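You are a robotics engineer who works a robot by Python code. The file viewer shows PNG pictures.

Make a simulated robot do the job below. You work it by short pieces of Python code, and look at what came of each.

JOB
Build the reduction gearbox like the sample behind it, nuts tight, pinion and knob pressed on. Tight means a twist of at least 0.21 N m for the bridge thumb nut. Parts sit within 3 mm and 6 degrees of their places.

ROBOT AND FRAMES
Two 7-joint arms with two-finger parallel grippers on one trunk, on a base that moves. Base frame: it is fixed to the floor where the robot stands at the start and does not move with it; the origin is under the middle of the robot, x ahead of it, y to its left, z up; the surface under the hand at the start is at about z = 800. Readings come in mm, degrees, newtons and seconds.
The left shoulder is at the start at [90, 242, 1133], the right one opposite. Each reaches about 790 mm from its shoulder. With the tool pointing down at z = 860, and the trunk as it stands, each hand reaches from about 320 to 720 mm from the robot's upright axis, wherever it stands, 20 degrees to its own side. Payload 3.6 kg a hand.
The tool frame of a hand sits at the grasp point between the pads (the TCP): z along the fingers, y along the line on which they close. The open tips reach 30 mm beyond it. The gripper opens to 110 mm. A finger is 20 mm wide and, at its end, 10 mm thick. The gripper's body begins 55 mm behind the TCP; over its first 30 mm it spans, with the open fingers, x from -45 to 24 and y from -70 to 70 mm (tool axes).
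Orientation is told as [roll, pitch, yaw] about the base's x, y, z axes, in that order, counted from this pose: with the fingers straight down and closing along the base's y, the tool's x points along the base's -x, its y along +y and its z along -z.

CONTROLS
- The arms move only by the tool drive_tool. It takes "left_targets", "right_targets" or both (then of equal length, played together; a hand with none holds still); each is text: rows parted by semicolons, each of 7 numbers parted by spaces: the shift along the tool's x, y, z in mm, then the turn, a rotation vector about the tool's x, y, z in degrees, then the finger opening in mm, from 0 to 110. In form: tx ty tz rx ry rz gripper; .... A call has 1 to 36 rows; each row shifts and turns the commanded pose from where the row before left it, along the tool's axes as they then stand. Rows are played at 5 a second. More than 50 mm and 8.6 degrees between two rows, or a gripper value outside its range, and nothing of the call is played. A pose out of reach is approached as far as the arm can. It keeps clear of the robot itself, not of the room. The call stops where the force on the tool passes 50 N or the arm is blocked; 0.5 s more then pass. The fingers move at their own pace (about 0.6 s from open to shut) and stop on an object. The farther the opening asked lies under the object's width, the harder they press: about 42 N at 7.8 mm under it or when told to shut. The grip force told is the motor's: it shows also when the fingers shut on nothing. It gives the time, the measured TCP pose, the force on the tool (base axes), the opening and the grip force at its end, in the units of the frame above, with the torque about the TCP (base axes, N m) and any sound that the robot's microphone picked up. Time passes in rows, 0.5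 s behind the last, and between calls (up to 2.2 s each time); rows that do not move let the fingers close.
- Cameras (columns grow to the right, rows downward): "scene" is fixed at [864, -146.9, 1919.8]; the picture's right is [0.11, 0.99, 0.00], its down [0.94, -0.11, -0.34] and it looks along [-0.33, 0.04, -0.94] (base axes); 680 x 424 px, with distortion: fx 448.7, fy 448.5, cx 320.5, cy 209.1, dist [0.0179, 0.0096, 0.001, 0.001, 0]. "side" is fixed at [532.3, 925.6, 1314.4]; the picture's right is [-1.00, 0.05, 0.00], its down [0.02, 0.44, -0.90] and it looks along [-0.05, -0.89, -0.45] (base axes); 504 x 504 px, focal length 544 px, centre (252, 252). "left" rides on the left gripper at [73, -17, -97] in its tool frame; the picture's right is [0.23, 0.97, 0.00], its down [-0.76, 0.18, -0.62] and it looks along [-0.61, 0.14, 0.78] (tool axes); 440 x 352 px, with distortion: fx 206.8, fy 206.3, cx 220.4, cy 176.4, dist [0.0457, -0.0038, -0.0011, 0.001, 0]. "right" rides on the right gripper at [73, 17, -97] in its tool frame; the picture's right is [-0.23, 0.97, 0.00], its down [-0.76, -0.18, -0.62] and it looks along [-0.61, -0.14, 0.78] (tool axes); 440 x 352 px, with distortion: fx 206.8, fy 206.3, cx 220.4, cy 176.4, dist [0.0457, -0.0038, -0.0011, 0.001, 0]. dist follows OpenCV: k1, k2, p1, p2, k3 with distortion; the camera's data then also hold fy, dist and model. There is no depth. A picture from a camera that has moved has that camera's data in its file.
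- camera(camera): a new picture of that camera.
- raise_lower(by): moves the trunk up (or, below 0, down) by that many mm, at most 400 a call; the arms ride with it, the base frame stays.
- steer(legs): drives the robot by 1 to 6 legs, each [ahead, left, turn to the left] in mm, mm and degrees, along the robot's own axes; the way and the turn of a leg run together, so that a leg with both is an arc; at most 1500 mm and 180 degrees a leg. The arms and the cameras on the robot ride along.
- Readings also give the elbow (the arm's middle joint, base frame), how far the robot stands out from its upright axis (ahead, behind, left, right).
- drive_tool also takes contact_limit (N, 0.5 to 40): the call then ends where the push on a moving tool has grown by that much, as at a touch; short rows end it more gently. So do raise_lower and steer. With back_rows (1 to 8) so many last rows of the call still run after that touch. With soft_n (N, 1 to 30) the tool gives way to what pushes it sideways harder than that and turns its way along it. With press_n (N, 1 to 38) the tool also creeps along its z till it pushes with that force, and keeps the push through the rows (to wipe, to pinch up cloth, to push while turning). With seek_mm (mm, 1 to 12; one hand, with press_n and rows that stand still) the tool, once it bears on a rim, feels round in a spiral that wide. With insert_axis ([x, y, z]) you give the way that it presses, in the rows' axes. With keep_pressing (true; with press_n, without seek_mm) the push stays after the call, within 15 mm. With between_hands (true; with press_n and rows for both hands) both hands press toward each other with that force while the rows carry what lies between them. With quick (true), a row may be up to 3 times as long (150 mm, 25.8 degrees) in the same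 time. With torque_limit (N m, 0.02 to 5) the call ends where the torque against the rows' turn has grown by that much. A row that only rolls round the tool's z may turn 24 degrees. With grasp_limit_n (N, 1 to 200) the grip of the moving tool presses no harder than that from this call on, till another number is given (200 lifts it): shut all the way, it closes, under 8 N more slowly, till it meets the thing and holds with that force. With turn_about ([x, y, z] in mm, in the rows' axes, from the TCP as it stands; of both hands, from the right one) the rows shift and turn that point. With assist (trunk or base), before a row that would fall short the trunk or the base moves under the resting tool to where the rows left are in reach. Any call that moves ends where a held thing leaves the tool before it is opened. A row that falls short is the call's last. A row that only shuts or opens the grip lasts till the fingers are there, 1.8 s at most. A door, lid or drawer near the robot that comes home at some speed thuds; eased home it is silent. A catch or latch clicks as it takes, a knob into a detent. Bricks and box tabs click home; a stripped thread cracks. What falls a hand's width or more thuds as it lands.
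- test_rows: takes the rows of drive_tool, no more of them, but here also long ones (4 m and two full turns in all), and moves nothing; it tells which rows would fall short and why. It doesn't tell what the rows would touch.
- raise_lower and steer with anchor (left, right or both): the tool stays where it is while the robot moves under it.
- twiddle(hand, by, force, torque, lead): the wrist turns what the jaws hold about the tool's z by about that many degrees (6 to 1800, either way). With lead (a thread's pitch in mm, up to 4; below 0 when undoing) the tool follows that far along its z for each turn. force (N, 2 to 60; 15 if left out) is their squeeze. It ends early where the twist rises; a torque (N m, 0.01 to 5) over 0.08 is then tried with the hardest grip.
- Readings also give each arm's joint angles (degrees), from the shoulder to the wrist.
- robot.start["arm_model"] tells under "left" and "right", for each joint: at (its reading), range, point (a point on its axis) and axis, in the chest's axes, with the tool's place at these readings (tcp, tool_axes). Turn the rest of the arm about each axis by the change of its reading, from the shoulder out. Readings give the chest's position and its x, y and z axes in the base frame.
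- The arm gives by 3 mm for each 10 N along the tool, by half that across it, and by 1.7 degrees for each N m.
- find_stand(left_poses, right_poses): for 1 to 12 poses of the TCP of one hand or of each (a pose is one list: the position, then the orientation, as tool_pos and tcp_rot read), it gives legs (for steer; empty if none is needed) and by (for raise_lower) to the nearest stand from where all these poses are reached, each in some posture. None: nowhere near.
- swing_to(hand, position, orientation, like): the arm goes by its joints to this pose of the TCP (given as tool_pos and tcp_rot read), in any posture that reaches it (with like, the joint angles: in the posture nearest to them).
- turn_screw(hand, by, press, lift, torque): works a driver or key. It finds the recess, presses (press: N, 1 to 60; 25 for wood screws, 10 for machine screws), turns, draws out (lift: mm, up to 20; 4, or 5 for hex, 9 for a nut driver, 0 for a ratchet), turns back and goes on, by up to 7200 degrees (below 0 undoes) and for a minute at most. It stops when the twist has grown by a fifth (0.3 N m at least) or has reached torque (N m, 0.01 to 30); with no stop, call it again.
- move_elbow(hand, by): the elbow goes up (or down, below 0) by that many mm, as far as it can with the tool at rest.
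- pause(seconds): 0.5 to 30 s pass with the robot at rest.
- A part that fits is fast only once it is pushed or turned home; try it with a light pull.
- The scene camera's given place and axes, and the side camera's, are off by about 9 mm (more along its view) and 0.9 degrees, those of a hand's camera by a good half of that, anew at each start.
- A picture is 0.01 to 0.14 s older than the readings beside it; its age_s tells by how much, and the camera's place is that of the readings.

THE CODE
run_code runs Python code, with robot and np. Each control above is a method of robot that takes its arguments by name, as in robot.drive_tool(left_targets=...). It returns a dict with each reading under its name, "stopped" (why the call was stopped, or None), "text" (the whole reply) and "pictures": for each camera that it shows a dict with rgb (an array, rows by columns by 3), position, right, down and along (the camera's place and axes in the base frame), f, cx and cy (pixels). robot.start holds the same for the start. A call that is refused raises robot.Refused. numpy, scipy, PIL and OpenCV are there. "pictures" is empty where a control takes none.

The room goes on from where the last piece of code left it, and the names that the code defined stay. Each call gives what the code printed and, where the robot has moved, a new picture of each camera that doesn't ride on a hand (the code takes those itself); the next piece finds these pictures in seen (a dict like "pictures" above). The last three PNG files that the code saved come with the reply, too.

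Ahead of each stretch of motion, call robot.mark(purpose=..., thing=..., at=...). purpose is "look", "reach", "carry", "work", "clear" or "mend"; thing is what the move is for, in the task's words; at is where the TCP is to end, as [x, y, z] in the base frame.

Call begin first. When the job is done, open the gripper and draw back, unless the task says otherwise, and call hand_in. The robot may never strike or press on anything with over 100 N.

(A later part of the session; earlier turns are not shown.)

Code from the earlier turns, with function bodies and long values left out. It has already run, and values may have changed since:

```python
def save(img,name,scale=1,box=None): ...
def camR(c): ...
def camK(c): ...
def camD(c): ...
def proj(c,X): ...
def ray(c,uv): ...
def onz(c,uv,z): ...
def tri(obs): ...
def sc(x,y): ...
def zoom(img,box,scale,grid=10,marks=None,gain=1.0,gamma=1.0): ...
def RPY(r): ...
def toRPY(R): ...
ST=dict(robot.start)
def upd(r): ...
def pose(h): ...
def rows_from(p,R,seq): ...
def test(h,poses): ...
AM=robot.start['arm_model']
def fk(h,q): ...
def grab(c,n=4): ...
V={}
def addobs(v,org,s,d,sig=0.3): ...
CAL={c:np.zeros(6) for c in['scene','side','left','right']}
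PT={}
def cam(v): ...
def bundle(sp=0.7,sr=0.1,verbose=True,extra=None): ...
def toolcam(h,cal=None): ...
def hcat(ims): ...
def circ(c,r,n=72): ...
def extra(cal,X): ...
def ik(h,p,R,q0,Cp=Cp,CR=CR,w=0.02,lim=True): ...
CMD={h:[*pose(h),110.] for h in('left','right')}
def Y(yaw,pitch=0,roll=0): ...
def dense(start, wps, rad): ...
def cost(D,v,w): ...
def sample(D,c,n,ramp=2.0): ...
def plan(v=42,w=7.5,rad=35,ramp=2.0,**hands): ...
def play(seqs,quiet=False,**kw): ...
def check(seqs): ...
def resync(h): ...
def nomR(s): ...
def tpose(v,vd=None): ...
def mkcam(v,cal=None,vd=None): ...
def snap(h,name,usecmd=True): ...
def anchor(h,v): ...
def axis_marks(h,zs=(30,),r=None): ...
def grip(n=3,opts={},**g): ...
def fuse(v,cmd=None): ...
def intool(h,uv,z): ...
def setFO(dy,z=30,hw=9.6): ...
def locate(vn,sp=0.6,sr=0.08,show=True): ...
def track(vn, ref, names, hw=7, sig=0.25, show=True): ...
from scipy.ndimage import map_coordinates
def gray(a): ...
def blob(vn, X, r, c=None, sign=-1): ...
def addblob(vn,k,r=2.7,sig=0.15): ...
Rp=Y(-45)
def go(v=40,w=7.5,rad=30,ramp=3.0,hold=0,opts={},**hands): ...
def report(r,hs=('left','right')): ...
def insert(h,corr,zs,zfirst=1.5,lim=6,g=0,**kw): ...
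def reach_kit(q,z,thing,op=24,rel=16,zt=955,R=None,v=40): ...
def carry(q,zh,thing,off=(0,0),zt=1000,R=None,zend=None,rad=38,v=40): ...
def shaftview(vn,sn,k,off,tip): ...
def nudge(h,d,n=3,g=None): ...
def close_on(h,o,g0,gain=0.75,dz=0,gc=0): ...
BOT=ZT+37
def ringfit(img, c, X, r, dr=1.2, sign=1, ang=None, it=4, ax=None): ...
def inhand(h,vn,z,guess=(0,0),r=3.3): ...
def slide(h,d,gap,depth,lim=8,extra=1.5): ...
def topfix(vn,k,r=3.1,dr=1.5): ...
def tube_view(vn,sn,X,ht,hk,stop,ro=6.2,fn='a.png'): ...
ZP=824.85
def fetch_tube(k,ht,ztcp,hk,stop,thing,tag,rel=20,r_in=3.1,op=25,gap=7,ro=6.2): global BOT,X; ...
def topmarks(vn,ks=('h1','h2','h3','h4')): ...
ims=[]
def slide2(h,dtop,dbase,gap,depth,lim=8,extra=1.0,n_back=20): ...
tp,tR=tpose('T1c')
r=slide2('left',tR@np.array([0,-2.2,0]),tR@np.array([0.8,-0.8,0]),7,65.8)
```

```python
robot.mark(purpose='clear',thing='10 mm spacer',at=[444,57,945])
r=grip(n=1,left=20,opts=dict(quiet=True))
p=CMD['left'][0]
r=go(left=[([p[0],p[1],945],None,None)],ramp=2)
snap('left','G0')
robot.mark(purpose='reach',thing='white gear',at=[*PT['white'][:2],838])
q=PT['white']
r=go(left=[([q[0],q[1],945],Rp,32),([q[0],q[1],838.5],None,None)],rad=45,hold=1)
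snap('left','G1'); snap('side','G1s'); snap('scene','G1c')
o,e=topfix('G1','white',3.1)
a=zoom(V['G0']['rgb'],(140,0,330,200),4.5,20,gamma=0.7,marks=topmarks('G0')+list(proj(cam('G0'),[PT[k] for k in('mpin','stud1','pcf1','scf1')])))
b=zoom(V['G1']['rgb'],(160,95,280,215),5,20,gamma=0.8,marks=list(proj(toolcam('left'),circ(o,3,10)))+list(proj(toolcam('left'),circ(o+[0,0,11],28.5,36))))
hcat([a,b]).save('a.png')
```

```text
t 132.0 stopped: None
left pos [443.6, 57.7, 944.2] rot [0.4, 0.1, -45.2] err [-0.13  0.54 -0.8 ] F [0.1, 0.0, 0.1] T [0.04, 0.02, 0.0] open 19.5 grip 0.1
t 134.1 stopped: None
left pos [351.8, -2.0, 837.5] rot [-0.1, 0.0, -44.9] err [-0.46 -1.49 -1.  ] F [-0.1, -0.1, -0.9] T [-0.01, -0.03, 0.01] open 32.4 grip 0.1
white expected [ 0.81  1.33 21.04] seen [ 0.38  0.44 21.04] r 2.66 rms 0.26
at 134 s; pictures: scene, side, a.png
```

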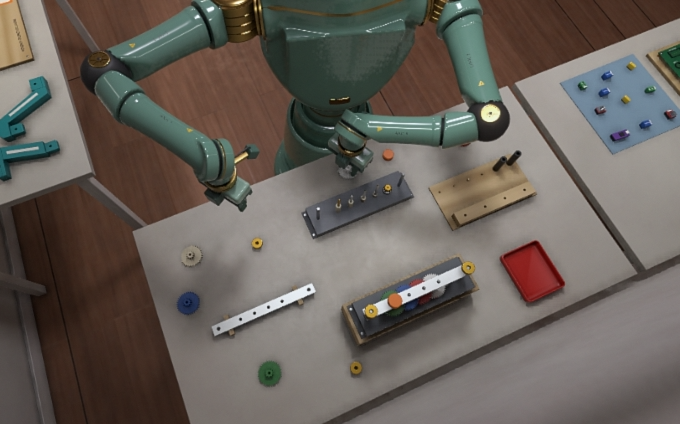

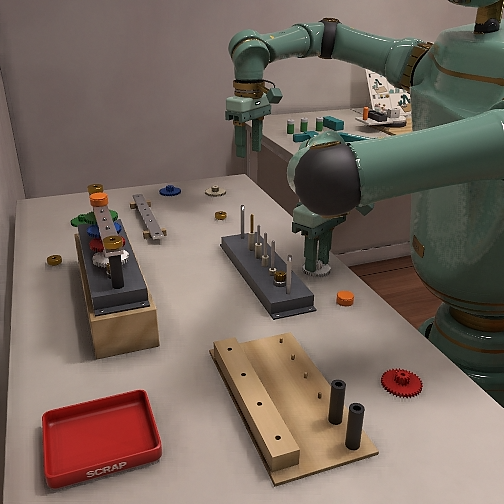

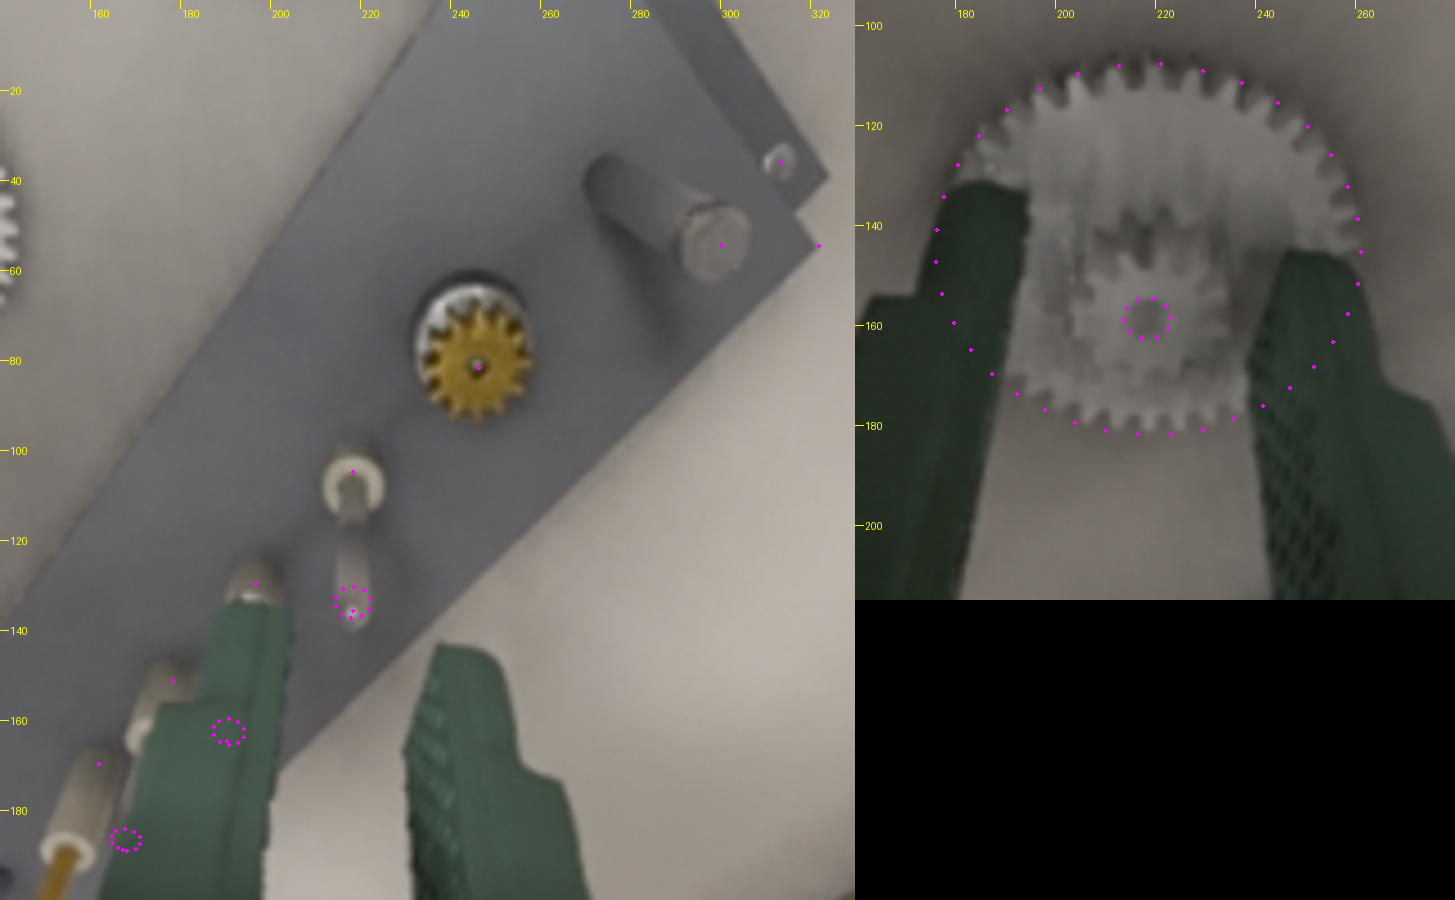

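```python
def phase(vn,ctr,N,rs,rface,mask=None):
    # angle (base frame) of a tooth's middle; ctr in base frame on the top face
    I=V[vn]['rgb']; c=cam(vn); a=np.radians(np.arange(0,360,0.5)); D=np.c_[np.cos(a),np.sin(a),0*a]
    def col(r):
        q=proj(c,ctr+D*r); return np.stack([map_coordinates(I[...,k],[q[:,1]-.5,q[:,0]-.5],order=1) for k in range(3)],1)
    face=col(rface); s=-np.mean([np.linalg.norm(col(r)-face,axis=1) for r in rs],0)
    w=np.ones(len(a)) if mask is None else mask(np.degrees(a))*1.0
    from scipy.ndimage import uniform_filter1d
    s=s-uniform_filter1d(s,int(720/N),mode='wrap'); z=(w*s*np.exp(1j*N*a)).sum()
    return (np.degrees(np.angle(z))/N)%(360/N),abs(z)/np.abs(w*s).sum()
def angmask(c0,half): return lambda a:np.abs((a-c0+180)%360-180)<half
r=close_on('left',o,29)
snap('left','G2'); tp,tR=tpose('G2'); ZT=tp[2]-816.8
X=inhand('left','G2',ZT,(0.4,0),2.9)
addobs('G0',(140,0),4.5,dict(mpin=(477,365),stud1=(716,244),pcf1=(817,246),scf1=(780,162)),0.4); locate('G0')
pp=phase('G0',PT['mpin'],12,[8.8,9.3,9.8],6); print('pinion',pp)
wc=tp+tR@(X+[0,0,11])
pw=[phase('G2',wc,36,[26.6,27.1,27.6],23.5,angmask(a,45)) for a in(135,315)]; print('wheel',pw)
ph=phase('G2',tp+tR@X,12,[8.8,9.3,9.8],5.5,lambda a:angmask(135,45)(a)|angmask(315,45)(a)); print('hub',ph)
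def teeth(c,th,N,r): return [c+[r*np.cos(np.radians(th+360/N*i)),r*np.sin(np.radians(th+360/N*i)),0] for i in range(N)]
a=zoom(V['G0']['rgb'],(225,58,267,100),12,marks=proj(cam('G0'),teeth(PT['mpin'],pp[0],12,9.7)))
b=zoom(V['G2']['rgb'],(170,100,270,190),6,gamma=0.7,marks=proj(cam('G2'),teeth(wc,pw[0][0],36,27.6)+teeth(tp+tR@X,ph[0],12,9.7)+list(tp+circ(X,2.9,8)@tR.T)))
hcat([a,b]).save('a.png')
```

```text
t 134.7 stopped: None
left pos [352.1, -2.0, 837.8] rot [-0.1, 0.0, -44.9] err [-0.16 -1.49 -0.7 ] F [0.3, -0.1, 1.8] T [-0.02, 0.04, -0.01] open 15.1 grip 42.1
in hand [ 0.5  -0.2  21.32] r 2.47 rms 0.31
G0 vd [ 0.29  0.32  0.18 -0.02  0.    0.01] res [[0.1, 0.5], [0.3, -0.1], [-0.1, -0.2], [-0.3, -0.0]] 
  pose [443.9   57.51 944.83] [  0.34   0.08 -45.24] sd [0.24 0.2  0.52]
pinion (np.float64(2.358061692627997), np.float64(0.692240164549233))
wheel [(np.float64(6.841332733487452), np.float64(0.7253844464129612)), (np.float64(8.688452161263111), np.float64(0.3217928418345298))]
hub (np.float64(17.29720375373111), np.float64(0.20865344173835643))
at 135 s; pictures: scene, side, a.png
```

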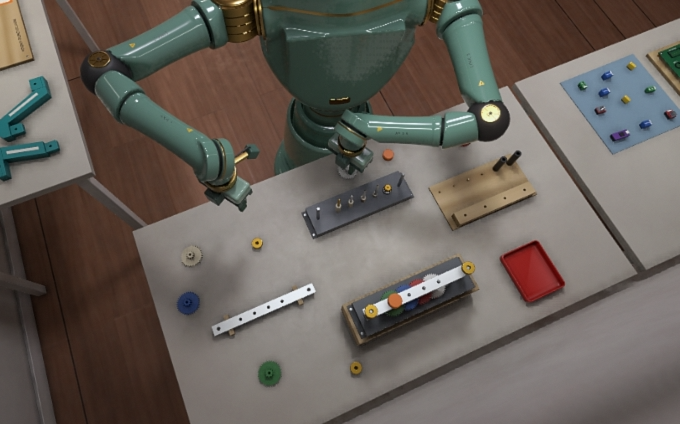

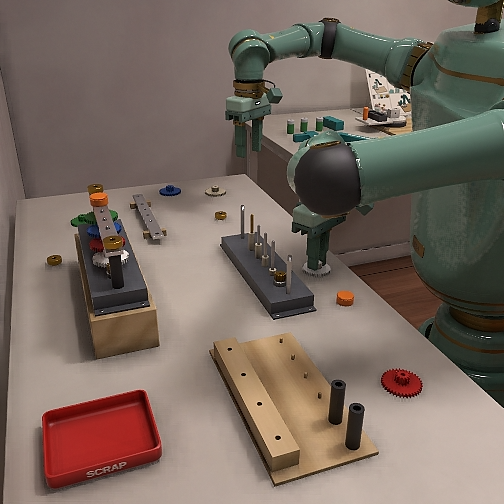

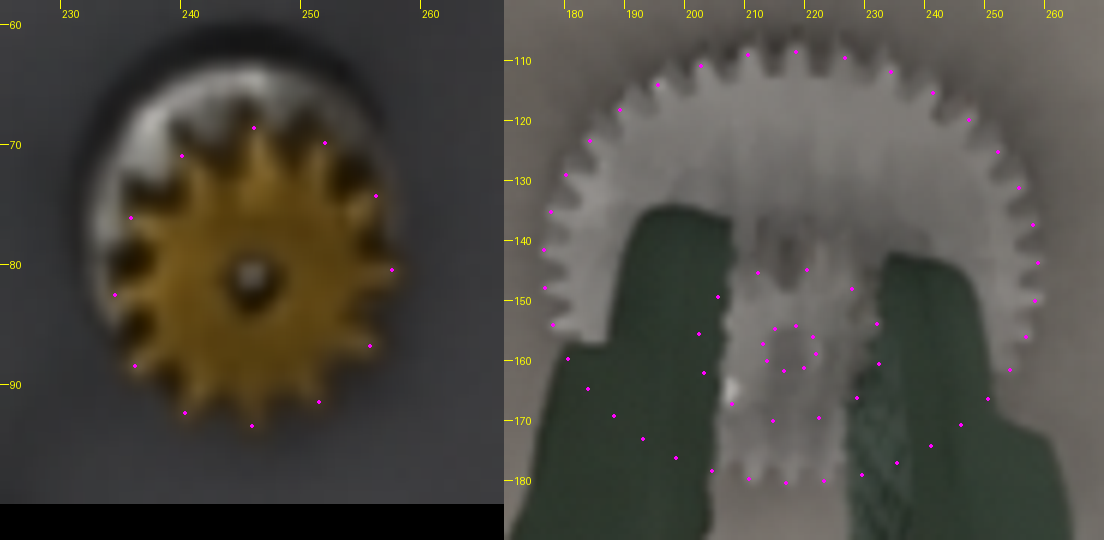

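```python
X=np.array([0.5,0.1,21.3]); GH=17.7; BOT=X[2]+GH
Rg=Y(-46)
r=carry(PT['h4'],890.6+BOT+6,'white gear',X*[1,1,0],zt=965,R=Rg,zend=ZP+10+BOT,rad=30)
snap('left','G3'); snap('side','G3s')
track('G3','G0',['mpin','stud1','pcf1','scf1']); tp,tR=locate('G3')
X=inhand('left','G3',X[2],X[:2],2.9)
def gear_view(vn,sn,X,hk,stop,fn='a.png'):
    tp,tR=tpose(vn); c=toolcam(V[vn]['name']); top=PT[hk]*[1,1,0]+[0,0,stop]
    print('shaft top - part, tool axes',tR.T@(top-tp)-X-[0,0,GH])
    a=zoom(V[vn]['rgb'],(120,0,340,200),4,20,gamma=0.7,marks=list(proj(c,circ(X,2.9,8)))+list(proj(c,circ(X+[0,0,11],28.3,36)))+list(proj(cam(vn),[PT[k] for k in('mpin','stud1','stud0','pcf1','scf1','pcn0','pcf0','scn0','scf0')])))
    u=proj(cam(sn),top)[0]
    b=zoom(V[sn]['rgb'],(u[0]-20,u[1]-22,u[0]+20,u[1]+24),13,gamma=0.8,marks=proj(cam(sn),[top,top-[0,0,20],top-[0,0,40]]+list(tp+circ(X+[0,0,11],28.3,36)@tR.T)))
    hcat([a,b]).save(fn)
gear_view('G3','G3s',X,'h4',890.6)
```

```text
t 137.2 stopped: None
left pos [445.6, 57.9, 934.9] rot [0.3, 0.0, -46.1] err [ 0.9   1.16 -0.7 ] F [-1.1, 0.5, -0.3] T [-0.01, 0.0, 0.0] open 15.1 grip 41.6
mpin [-0.18 -1.22] 0.78; stud1 [-0.22  0.18] 0.6; pcf1 [-0.01  0.41] 1.0; scf1 [ 0.4  -0.13] 0.91; 
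G3 vd [-0.12 -0.02 -0.12 -0.02 -0.    0.01] res [[0.2, -0.3], [-0.2, 0.3]] 
  pose [444.74  57.83 934.77] [  0.3   -0.09 -46.09] sd [0.29 0.26 0.55]
in hand [ 0.09  0.05 21.3 ] r 2.87 rms 0.14
shaft top - part, tool axes [-0.28 -0.96  5.17]
at 137 s; pictures: scene, side, a.png
```

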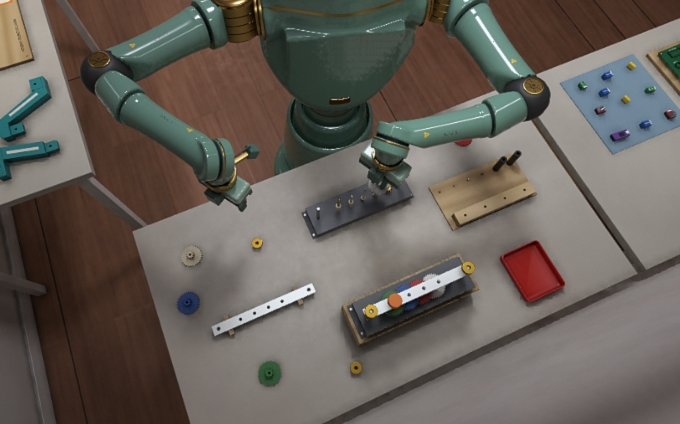

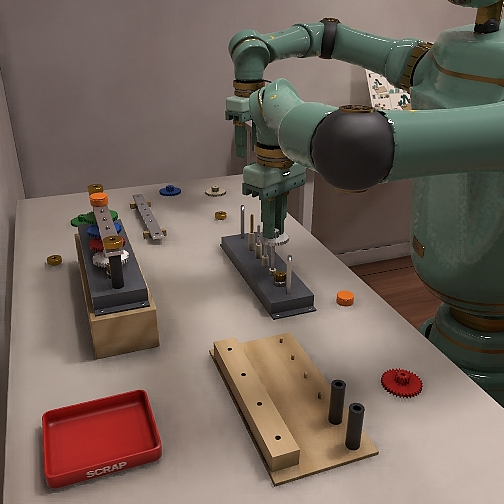

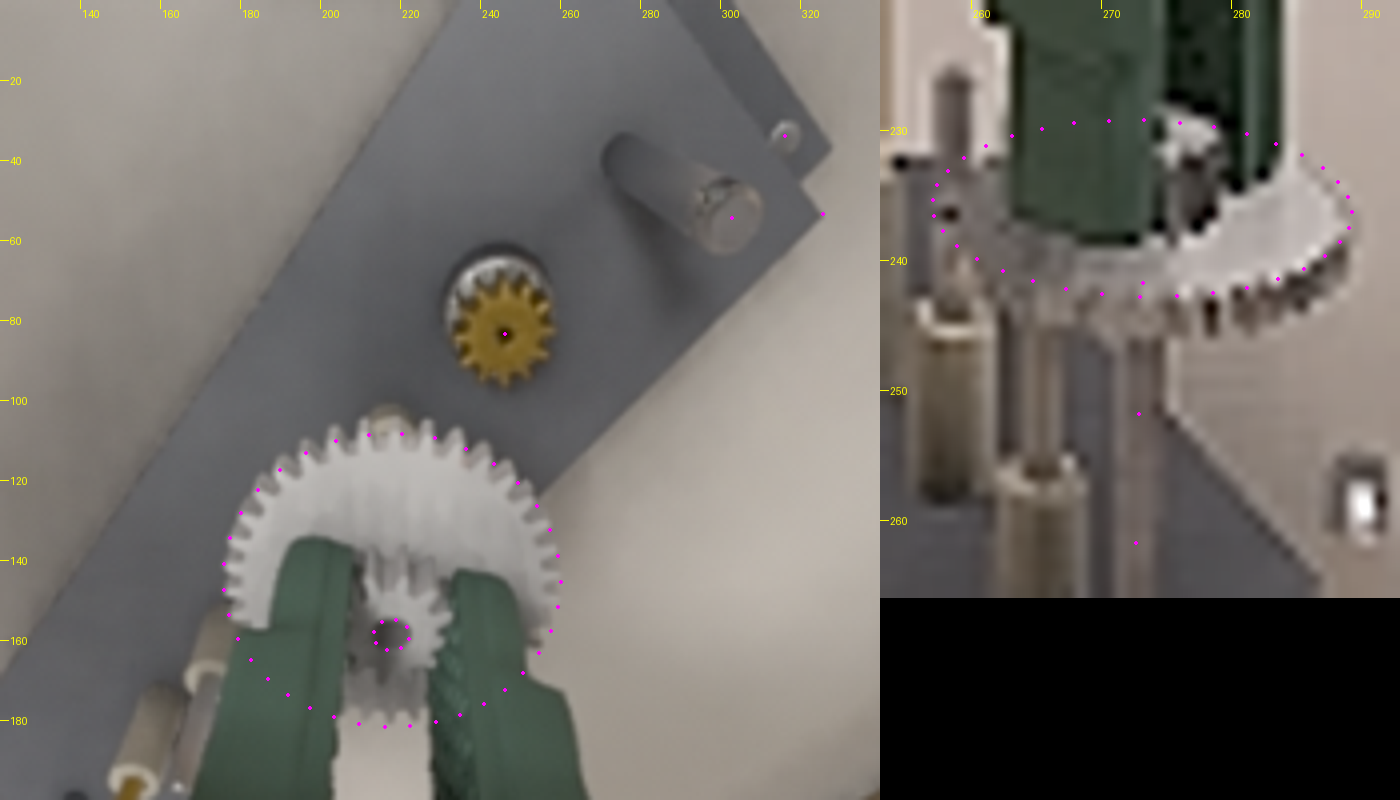

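```python
r=slide2('left',tR@np.array([-0.5,-0.8,0]),tR@np.array([-0.2,-0.8,0]),5.2,55.75,lim=7)
print(ZP+10+BOT)
snap('left','G4')
zoom(V['G4']['rgb'],(160,60,310,200),5,20,gamma=0.7).save('a.png')
```

```text
t 140.7 stopped: None
left pos [444.3, 57.4, 873.5] rot [0.3, 0.0, -46.1] err [ 0.04  1.36 -0.15] F [-1.2, 0.5, 4.2] T [0.02, 0.0, 0.01] open 15.1 grip 42.0
873.85
at 141 s; pictures: scene, side, a.png
```

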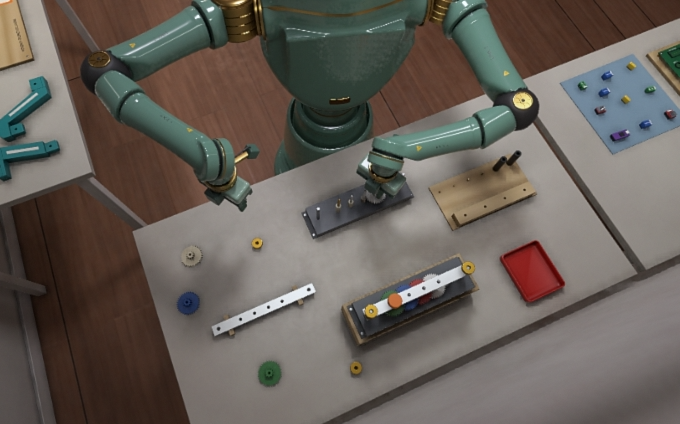

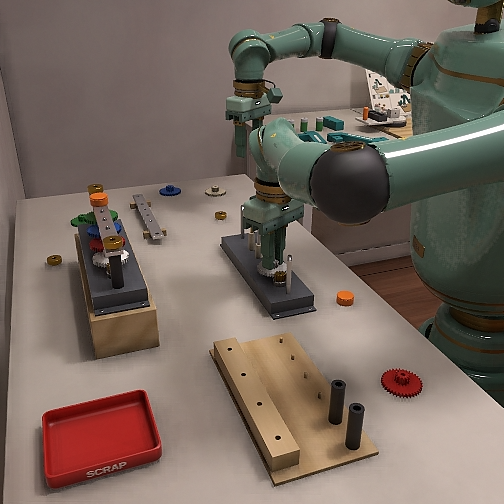

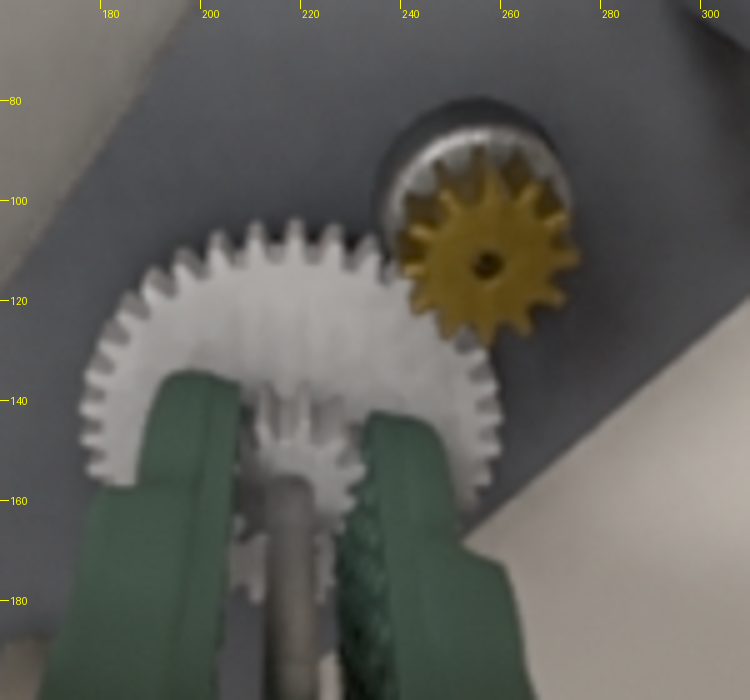

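```python
CMD['left'][0]=CMD['left'][0]+[0.3,0.6,-0.6]
r=reach_kit(PT['red'],838.7,'red gear',op=32,rel=25,zt=955)
if r:
    snap('left','G5'); o,e=topfix('G5','red',2.9)
    zoom(V['G5']['rgb'],(160,95,280,215),5,20,gamma=0.7,marks=list(proj(toolcam('left'),circ(o,3,10)))+list(proj(toolcam('left'),circ(o+[0,0,11],28.3,36)))).save('a.png')
```

```text
NOT MOVED: left hand would fall short: row 10, 11, 12 (row 10: joint 4 at its end (1 is at the shoulder); short by 19.0 mm and 0.0 degrees; another posture of the arm reaches the last pose; with assist the robot looks for a place from which the rows are in reach)
at 142 s; pictures: scene, side
```

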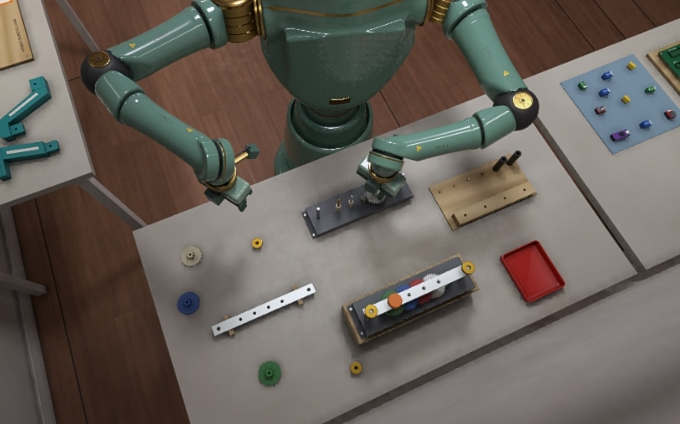

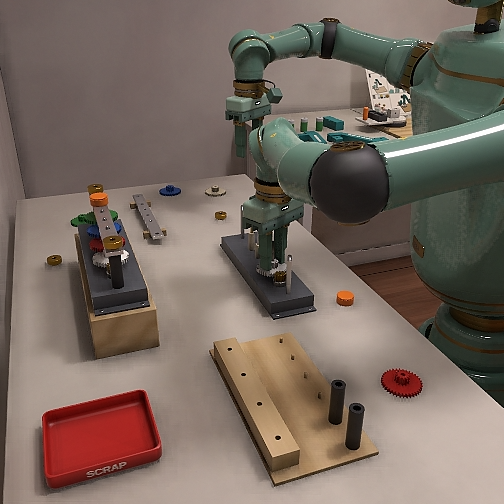

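```python
p=CMD['left'][0]; q=PT['red']
robot.mark(purpose='reach',thing='red gear',at=[q[0],q[1],838.7])
r=go(left=[([p[0],p[1],955],None,None),([385,185,950],Rp,None),([q[0]+17,q[1]-10,872],None,32),([q[0],q[1],848],None,None),([q[0],q[1],838.7],None,None)],rad=[25,60,25,8],hold=1)
if r:
    snap('left','G5'); o,e=topfix('G5','red',2.9)
    zoom(V['G5']['rgb'],(160,95,280,215),5,20,gamma=0.7,marks=list(proj(toolcam('left'),circ(o,3,10)))+list(proj(toolcam('left'),circ(o+[0,0,11],28.3,36)))).save('a.png')
```

```text
NOT MOVED: left hand would fall short: row 12 (row 12: joint 4 at its end (1 is at the shoulder); short by 11.0 mm and 0.0 degrees; another posture of the arm reaches the last pose; with assist the robot looks for a place from which the rows are in reach)
at 142 s; pictures: scene, side
```

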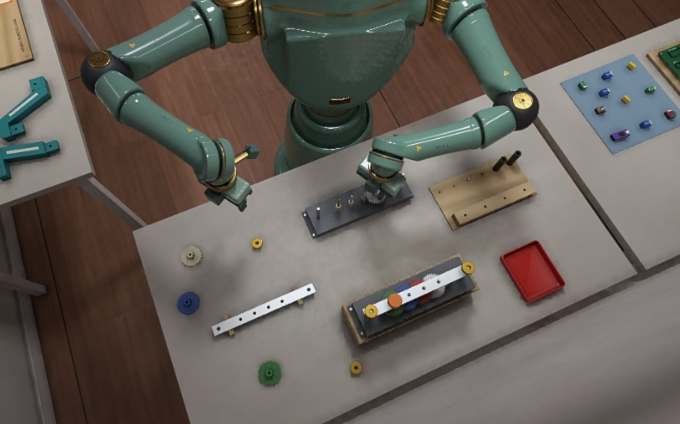

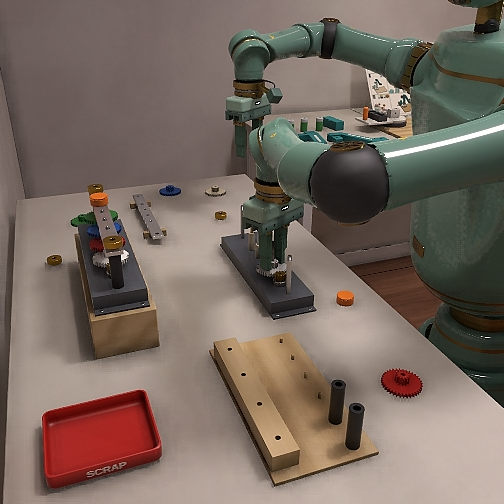

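```python
Cp=np.array(ST['chest position']); CR=np.array(ST['chest axes']).T
SH={h:Cp+CR@np.array(AM[h]['point'][1]) for h in AM}
def wd(h,p,R): return np.linalg.norm(np.array(p)-R[:,2]*190-SH[h])
wp=[([p[0],p[1],955],None,None),([385,185,950],Rp,None),([q[0]+17,q[1]-10,872],None,32),([q[0],q[1],848],None,None),([q[0],q[1],838.7],None,None)]
s=plan(40,7.5,[25,60,25,8],3,left=wp)
for i,(a,R,g) in enumerate(s['left']): print(i+1,a,round(wd('left',a,R)),np.round(ik('left',a,R,ST['left_joint angles'],Cp,CR,lim=False)[0]) if i>8 else '')
wp=[([p[0],p[1],955],None,None),([400,180,945],Rp,None),([345,300,880],None,32),([q[0]+8,q[1],858],None,None),([q[0],q[1],846],None,None),([q[0],q[1],838.7],None,None)]
s=plan(40,7.5,[25,60,40,15,6],3,left=wp); print([round(wd('left',a,R)) for a,R,g in s['left']]); print(check(s))
```

```text
1 [444.56  56.64 879.57] 405 
2 [444.56  56.64 899.14] 402 
3 [444.55  56.67 931.74] 400 
4 [433.76  79.92 954.09] 380 
5 [417.3  115.39 952.71] 350 
6 [400.73 150.75 950.48] 323 
7 [383.65 185.2  943.44] 298 
8 [366.31 218.01 931.13] 277 
9 [349.01 248.97 914.62] 260 
10 [331.73 279.69 897.63] 248 [  95.   75.  -95.  143.  112. -102.   55.]
11 [314.42 310.35 880.57] 242 [ 93.  83. -98. 144. 106. -98.  47.]
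12 [298.09 330.45 861.31] 240 [  90.   88. -101.  144.  100.  -93.   41.]
13 [288.82 335.94 845.21] 240 [  88.   90. -103.  144.   94.  -89.   39.]
14 [288.66 336.04 838.7 ] 243 [  87.   89. -104.  144.   92.  -88.   39.]
[405, 402, 400, 380, 354, 330, 308, 291, 278, 268, 256, 244, 241, 243]
every row is in reach
at 142 s; pictures: scene, side
```

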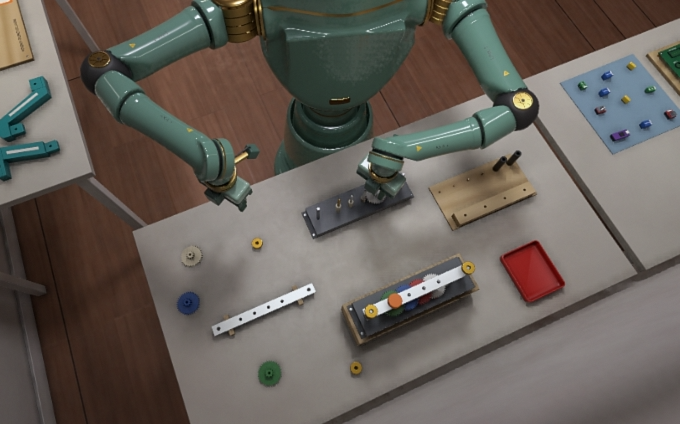

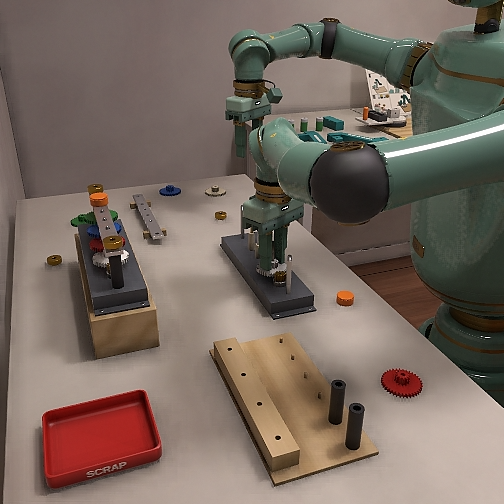

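```python
U=PT['h4']-PT['h1'];U[2]=0;U/=np.linalg.norm(U); W=np.array([U[1],-U[0],0]); TH=np.degrees(np.arctan2(W[1],W[0])); print(TH)
def wu(p): return np.array([np.dot(p[:2],W[:2]),np.dot(p[:2],U[:2])])
print('edge',[wu(onz(cam('scene0'),uv,799)) for uv in((130+10/3,120+335/3),(295+0,140+280/10),(295+72,140))])
print({k:wu(PT[k]).round() for k in('red','post1','post2','knob','stud0','stud1','blue','green','nut1','nut2','br0','br5')})
def P3(k,z): return np.array([*PT[k][:2],z])
brc=(PT['br0']+PT['br5'])/2; plc=(PT['stud0']+PT['stud1'])/2
jobs={'red':[P3('red',838),P3('red',870),P3('h3',883),P3('h3',950)],
'posts':[P3('post1',870),P3('post2',870),P3('post2',950),P3('stud0',890),P3('stud0',990),P3('stud1',890),P3('stud1',990)],
'blue':[P3('blue',838),P3('blue',900),P3('h2',892),P3('h2',950)],
'green':[P3('green',838),P3('green',880),P3('h1',901),P3('h1',955)],
'bridge':[np.array([*brc[:2],840]),np.array([*brc[:2],900]),np.array([*plc[:2],912]),np.array([*plc[:2],945])],
'nut1':[P3('nut1',833),P3('nut1',880)],'nut2':[P3('nut2',833),P3('nut2',880)],
'st0':[P3('stud0',920),P3('stud0',945)],'st1':[P3('stud1',920),P3('stud1',945)],
'knob':[P3('knob',833),P3('knob',900),P3('h1',920),P3('h1',950)]}
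def margin(h,pts,b,hd,dz):
    c,s_=np.cos(np.radians(hd)),np.sin(np.radians(hd)); y=242 if h=='left' else -242
    sh=np.array([b[0]+90*c-y*s_,b[1]+90*s_+y*c,1133+dz]); Q=np.array(pts)
    d=np.linalg.norm(Q+[0,0,190]-sh,axis=1); ax=np.linalg.norm(Q[:,:2]-b,axis=1)
    return min((d-251).min(),(600-d).min(),(ax-305).min())
def best(names,w0s,dzs):
    out=[]
    for w0 in w0s:
      for u0 in range(-400,60,20):
        b=(W*w0+U*u0)[:2]
        for rel in range(-20,61,5):
          for dz in dzs:
            hd=TH+rel; m={k:{h:margin(h,jobs[k],b,hd,dz) for h in('left','right')} for k in jobs}
            tot={k:max(m[k].values()) for k in names if k in('red','posts','blue','green','bridge','knob')}
            if 'nuts' in names:
                f=lambda a,s:max(min(m[a][h],m[s][h]) for h in('left','right'))
                tot['nuts']=max(min(f('nut1','st0'),f('nut2','st1')),min(f('nut1','st1'),f('nut2','st0')))
            out.append((min(tot.values()),w0,u0,rel,dz,{k:round(v) for k,v in tot.items()}))
    out.sort(key=lambda t:-t[0]); return out[:3]
for names in(['red','posts','blue','green','bridge','nuts','knob'],['blue','green','bridge','nuts','knob'],['blue','green','bridge','nuts'],['red','posts','blue','green','bridge','knob']):
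    print(names); [print('  ',o) for o in best(names,(40,60,80),(0,60,120))]
```

```text
16.855977726246014
edge [array([ 274.53, -694.35]), array([ 272.3 , -234.56]), array([272.35, -12.8 ])]
{'red': array([374., 238.]), 'post1': array([496., 272.]), 'post2': array([496., 316.]), 'knob': array([342.,  18.]), 'stud0': array([ 442., -238.]), 'stud1': array([442.,  -3.]), 'blue': array([ 510., -618.]), 'green': array([ 743., -493.]), 'nut1': array([ 436., -408.]), 'nut2': array([ 812., -302.]), 'br0': array([ 602., -568.]), 'br5': array([ 601., -333.])}
['red', 'posts', 'blue', 'green', 'bridge', 'nuts', 'knob']
   (np.float64(23.32120552361232), 80, -260, 25, 0, {'red': 87, 'posts': 54, 'blue': 55, 'green': 64, 'bridge': 83, 'knob': 64, 'nuts': 23})
   (np.float64(22.760945841076136), 80, -280, 30, 0, {'red': 95, 'posts': 23, 'blue': 41, 'green': 58, 'bridge': 74, 'knob': 60, 'nuts': 36})
   (np.float64(22.717207956311427), 80, -260, 30, 0, {'red': 87, 'posts': 34, 'blue': 54, 'green': 41, 'bridge': 75, 'knob': 58, 'nuts': 23})
['blue', 'green', 'bridge', 'nuts', 'knob']
   (np.float64(36.47407484129485), 80, -280, 30, 0, {'blue': 41, 'green': 58, 'bridge': 74, 'knob': 60, 'nuts': 36})
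   (np.float64(29.933366190546224), 80, -300, 30, 0, {'blue': 30, 'green': 75, 'bridge': 75, 'knob': 75, 'nuts': 31})
   (np.float64(29.48152532353788), 80, -300, 35, 0, {'blue': 29, 'green': 53, 'bridge': 61, 'knob': 76, 'nuts': 37})
['blue', 'green', 'bridge', 'nuts']
   (np.float64(36.47407484129485), 80, -280, 30, 0, {'blue': 41, 'green': 58, 'bridge': 74, 'nuts': 36})
   (np.float64(29.933366190546224), 80, -300, 30, 0, {'blue': 30, 'green': 75, 'bridge': 75, 'nuts': 31})
   (np.float64(29.48152532353788), 80, -300, 35, 0, {'blue': 29, 'green': 53, 'bridge': 61, 'nuts': 37})
['red', 'posts', 'blue', 'green', 'bridge', 'knob']
   (np.float64(67.94809543367921), 60, -240, 20, 0, {'red': 98, 'posts': 68, 'blue': 88, 'green': 71, 'bridge': 95, 'knob': 77})
   (np.float64(64.08926446038214), 60, -220, 20, 0, {'red': 92, 'posts': 77, 'blue': 84, 'green': 67, 'bridge': 89, 'knob': 64})
   (np.float64(59.0917311834948), 80, -280, 15, 0, {'red': 95, 'posts': 59, 'blue': 60, 'green': 70, 'bridge': 90, 'knob': 68})
at 142 s; pictures: none, as the robot has not moved
```

```python
p=CMD['left'][0]
robot.mark(purpose='clear',thing='white gear',at=[p[0],p[1],975])
r=go(left=[([p[0],p[1],975],None,None)],ramp=2)
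snap('left','G6')
b=(W*76+U*(-272))[:2]-np.array(ST['robot x, y, heading'][:2]); th=np.radians(TH+27.5-ST['robot x, y, heading'][2])
Sm=np.array([[np.sin(th),-(1-np.cos(th))],[1-np.cos(th),np.sin(th)]])/th; leg=[*np.linalg.solve(Sm,b).round(1).tolist(),round(float(np.degrees(th)),1)]; print(b,leg)
robot.mark(purpose='reach',thing='red gear',at=[*PT['red'][:2],838.7])
r=upd(robot.steer(legs=[leg])); print(r['text'])
print(wu(np.array(ST['robot x, y, heading'])))
zoom(V['G6']['rgb'],(140,40,300,200),5,20,gamma=0.7,marks=topmarks('G6')).save('a.png')
```

```text
t 143.8 stopped: None
left pos [445.5, 56.2, 975.8] rot [0.3, 0.0, -46.1] err [ 0.94 -0.44  0.8 ] F [0.2, -0.8, 0.2] T [0.01, 0.02, -0.01] open 25.1 grip 0.1
[ 151.81 -235.98] [53.0, -282.8, 44.3]
t: 146.5
left_tool_pos: [429.1, 118.5, 975.0]
left_tcp_rot: [0.2, 0.0, -2.2]
left_wrist_force: [-0.1, 0.4, -0.9]
left_torque: [0.05, 0.0, -0.01]
left_opening: 25.1
left_grasp_force: 0.1
left_joint angles: [109.4, 23.6, -93.2, 108.0, 130.6, -106.4, 71.8]
left_elbow: [191.5, 281.9, 1173.0]
right_tool_pos: [693.4, -120.4, 975.7]
right_tcp_rot: [0.0, 0.0, 4.2]
right_wrist_force: [0.0, -0.5, -0.3]
right_torque: [0.0, 0.0, -0.03]
right_opening: 49.6
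right_grasp_force: 0.0
right_joint angles: [117.3, 61.1, -103.7, 112.2, -116.4, 106.0, -123.7]
right_elbow: [682.3, -410.2, 1173.5]
trunk travel left (down, up): [-250.0, 513.0]
robot x, y, heading: [145.2, -232.2, 44.2]
stands out: [523.0, 279.0, 395.0, 572.0]
chest position: [198.8, -181.8, 1137.1]
chest axes: [[0.7059, 0.6805, -0.1963], [-0.694, 0.72, 0.0005], [0.1416, 0.1359, 0.9806]]
[  71.63 -264.33]
at 146 s; pictures: scene, side, a.png
```

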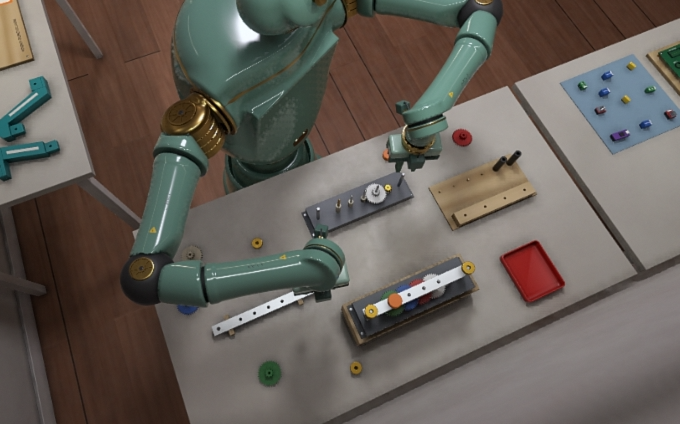

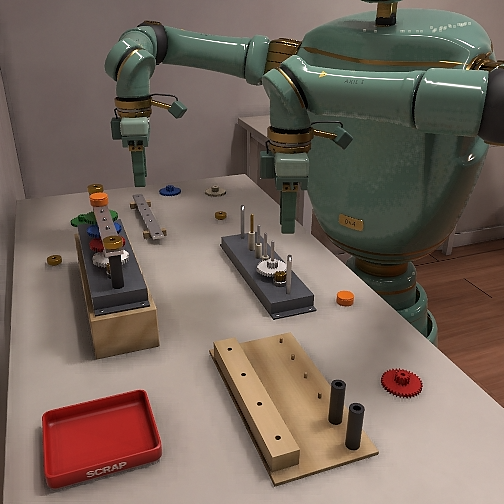

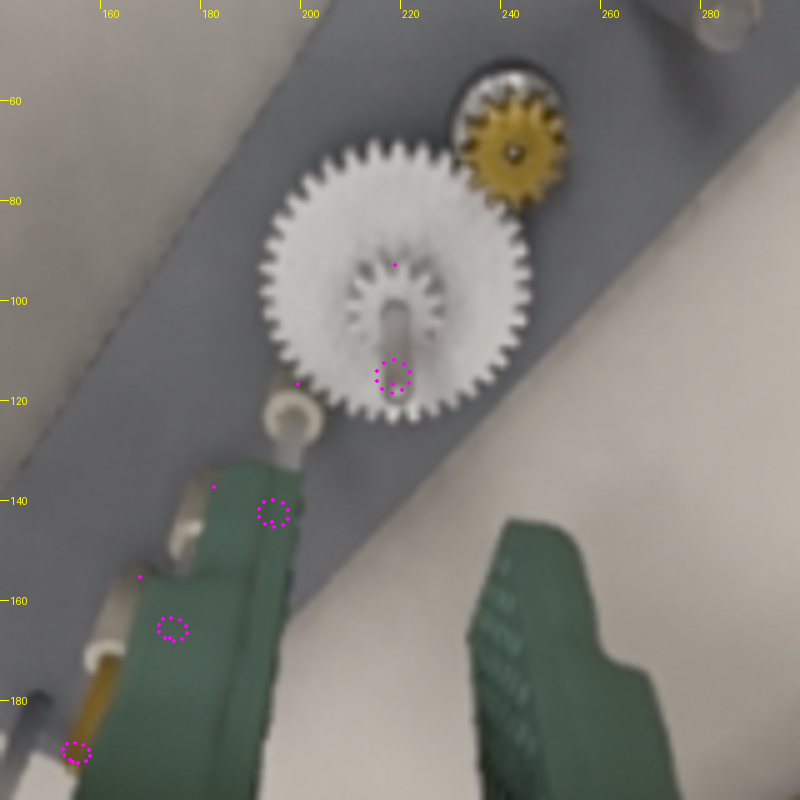

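```python
snap('left','B0L',False); snap('right','B0R',False)
for h,v in(('left','B0L'),('right','B0R')): anchor(h,v)
Cp=np.array(ST['chest position']); CR=np.array(ST['chest axes']).T
SH={h:Cp+CR@np.array(AM[h]['point'][1]) for h in AM}; print(SH)
allp=[PT[k] for k in PT if k not in('pinion','motor','white','sp1','sp2','sp3','sp4','s1t','s2t','s3t','s4t','mbase')]
zoom(V['B0L']['rgb'],(0,0,440,250),2.5,20,marks=proj(cam('B0L'),allp)).save('a.png')
zoom(V['B0R']['rgb'],(0,0,440,250),2.5,20,marks=proj(cam('B0R'),allp)).save('b.png')
addobs('G6',(140,40),5,dict(mpin=(514,152)),0.3); locate('G6')
wc=PT['h4']*[1,1,0]+[0,0,ZP+10+7]
print(phase('G6',wc,36,[26.6,27.1,27.6],23.5),phase('G6',wc+[0,0,10.7],12,[8.8,9.3,9.8],5.5),phase('G6',PT['mpin'],12,[8.8,9.3,9.8],6))
```

```text
{'left': array([  44.71,    5.38, 1133.63]), 'right': array([ 380.19, -342.66, 1133.39])}
G6 vd [-0.03  0.45 -0.02  0.02  0.   -0.  ] res [[0.1, -0.1]] 
  pose [445.34  56.7  975.9 ] [  0.19   0.   -46.11] sd [0.31 0.29 0.59]
(np.float64(5.514762793263537), np.float64(0.5159462905342496)) (np.float64(12.952093477767379), np.float64(0.41969253167809084)) (np.float64(1.930897006776684), np.float64(0.5119825573778559))
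at 146 s; pictures: a.png, b.png
```

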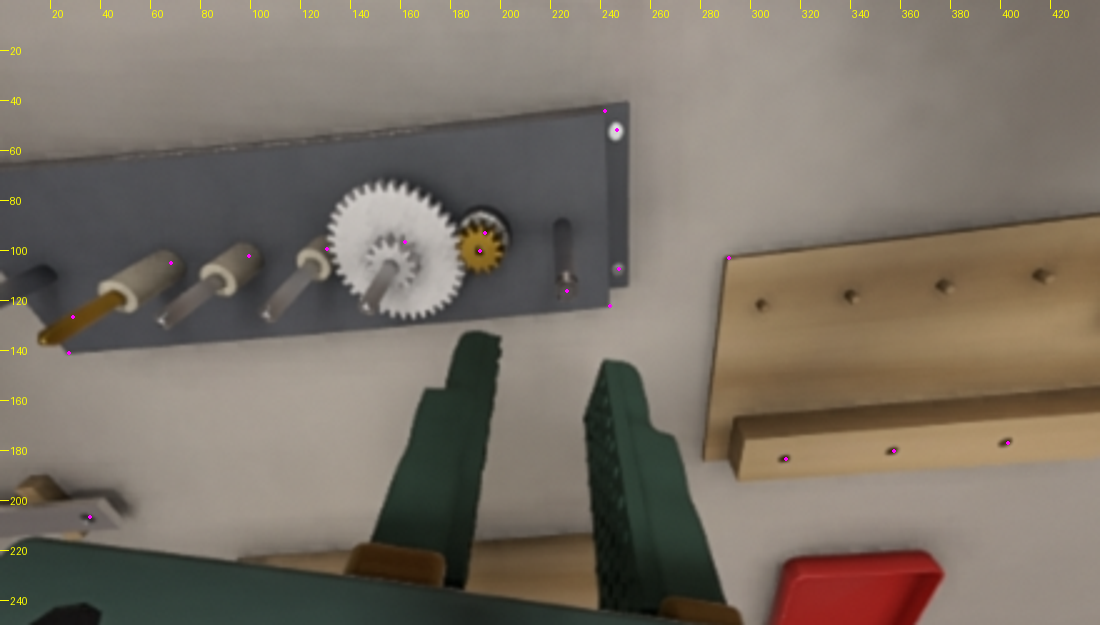

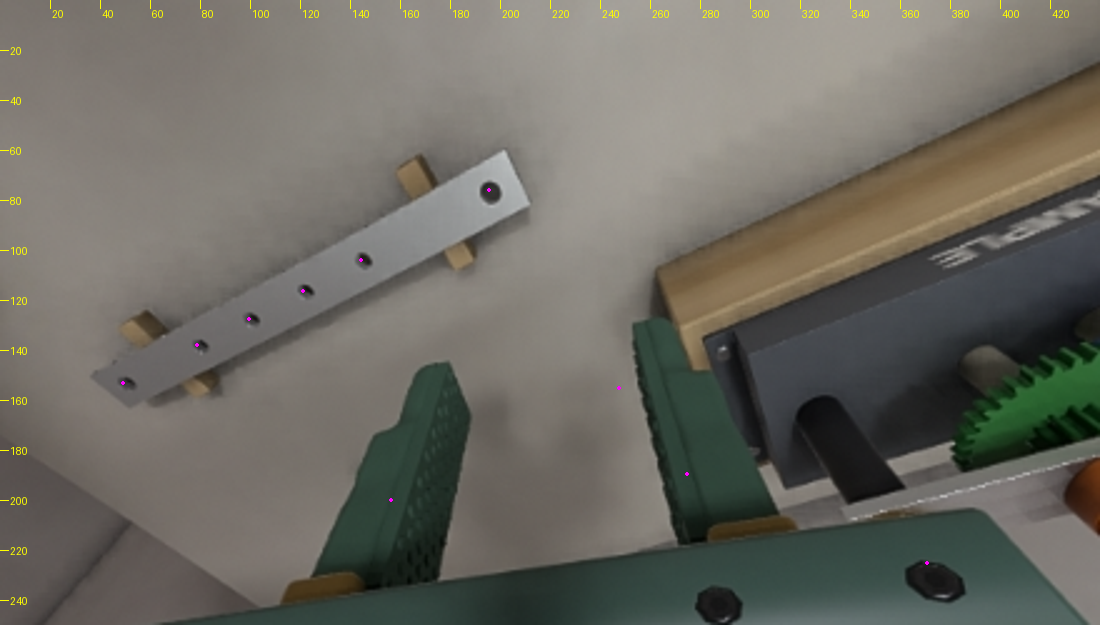

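```python
for k in range(6): addblob('B0R','br%d'%k,4 if k in(0,5) else 3,0.25)
addobs('B0L',(0,0),2.5,dict(scn1=(615,131),mpin=(480,251)),0.5)
for k in('s1b','s2b','s3b'): addblob('B0L',k,3.2,0.3)
sd=bundle(0.55,0.08,extra=extra,verbose=False)
print(CAL); print({k:PT[k].round(1).tolist() for k in ['h1','h2','h3','h4','stud0','stud1','br0','br1','br2','br3','br4','br5','blue','green','nut1','nut2','red','knob','post1','post2']})
Rr=Y(-35); q=PT['red']; b=PT['blue']
robot.mark(purpose='reach',thing='red gear (left hand) and blue gear (right hand)',at=[q[0],q[1],838.7])
r=go(left=[([q[0]+10,q[1]-15,915],Rp,32),([q[0],q[1],880],None,None),([q[0],q[1],838.9],None,None)],right=[([b[0],b[1]+15,915],Rr,32),([b[0],b[1],880],None,None),([b[0],b[1],839.5],None,None)],hold=1)
if r:
    snap('left','G7'); o,e=topfix('G7','red',2.9); snap('right','G7r'); o2,e=topfix('G7r','blue',2.9)
    a=zoom(V['G7']['rgb'],(160,95,280,215),5,20,gamma=0.7,marks=list(proj(toolcam('left'),circ(o,3,10)))+list(proj(toolcam('left'),circ(o+[0,0,11],28.3,36))))
    b=zoom(V['G7r']['rgb'],(160,95,280,215),5,20,gamma=0.7,marks=list(proj(toolcam('right'),circ(o2,3,10)))+list(proj(toolcam('right'),circ(o2+[0,0,11],28.3,36))))
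    hcat([a,b]).save('a.png')
```

```text
B0R br0 [ 51.18 153.19] [0.13 2.76 0.  ] 58
B0R br1 [ 80.68 138.12] [0.37 2.24 0.  ] 66
B0R br2 [101.19 127.57] [0.53 2.07 0.  ] 80
B0R br3 [122.77 116.17] [0.1  1.99 0.  ] 92
B0R br4 [145.89 104.06] [0.4  1.58 0.  ] 94
B0R br5 [196.27  77.05] [1.12 0.72 0.  ] 122
B0L s1b [313.74 183.52] [ 0.03 -0.82  0.  ] 92
B0L s2b [356.81 180.42] [ 0.36 -0.9   0.  ] 95
B0L s3b [402.17 177.03] [ 0.07 -1.52  0.  ] 87
{'scene': array([ 3.36,  2.36, 12.68, -0.33, -0.42, -0.02]), 'side': array([ 3.49, -6.86, -7.08,  0.38, -0.42,  0.18]), 'left': array([-1.33,  1.86,  8.21, -0.03, -0.11,  0.26]), 'right': array([ 0.79,  1.45,  1.34,  0.19, -0.06,  0.07])}
{'h1': [475.9, -46.2, 824.7], 'h2': [465.5, -11.8, 824.7], 'h3': [455.0, 22.7, 824.7], 'h4': [444.5, 57.1, 824.7], 'stud0': [492.0, -99.8, 897.2], 'stud1': [423.6, 124.9, 897.2], 'br0': [740.8, -368.6, 818.1], 'br1': [724.5, -315.1, 818.1], 'br2': [714.0, -280.5, 818.1], 'br3': [703.5, -246.1, 818.1], 'br4': [693.1, -211.7, 818.1], 'br5': [672.6, -144.2, 818.1], 'blue': [668.1, -443.8, 816.5], 'green': [854.3, -255.7, 816.5], 'nut1': [535.9, -263.9, 811.8], 'nut2': [865.4, -53.0, 811.8], 'red': [288.4, 335.8, 816.5], 'knob': [321.9, 116.4, 812.7], 'post1': [395.9, 404.0, 862.6], 'post2': [383.2, 446.5, 862.6]}
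t 149.8 stopped: None
left pos [287.6, 335.6, 839.3] rot [0.2, 0.1, -45.1] err [-0.78 -0.22  0.4 ] F [0.0, -0.1, -0.2] T [0.0, -0.01, 0.01] open 32.0 grip 0.1
right pos [667.1, -443.6, 840.5] rot [0.1, -0.2, -34.8] err [-0.96  0.21  1.  ] F [-0.5, -0.2, -0.5] T [0.01, 0.03, -0.02] open 32.2 grip 0.0
red expected [-1.23  0.91 22.94] seen [-0.84  0.97 22.94] r 3.01 rms 0.07
blue expected [-0.73  0.28 22.99] seen [-1.69  0.29 22.99] r 3.03 rms 0.09
at 150 s; pictures: scene, side, a.png
```

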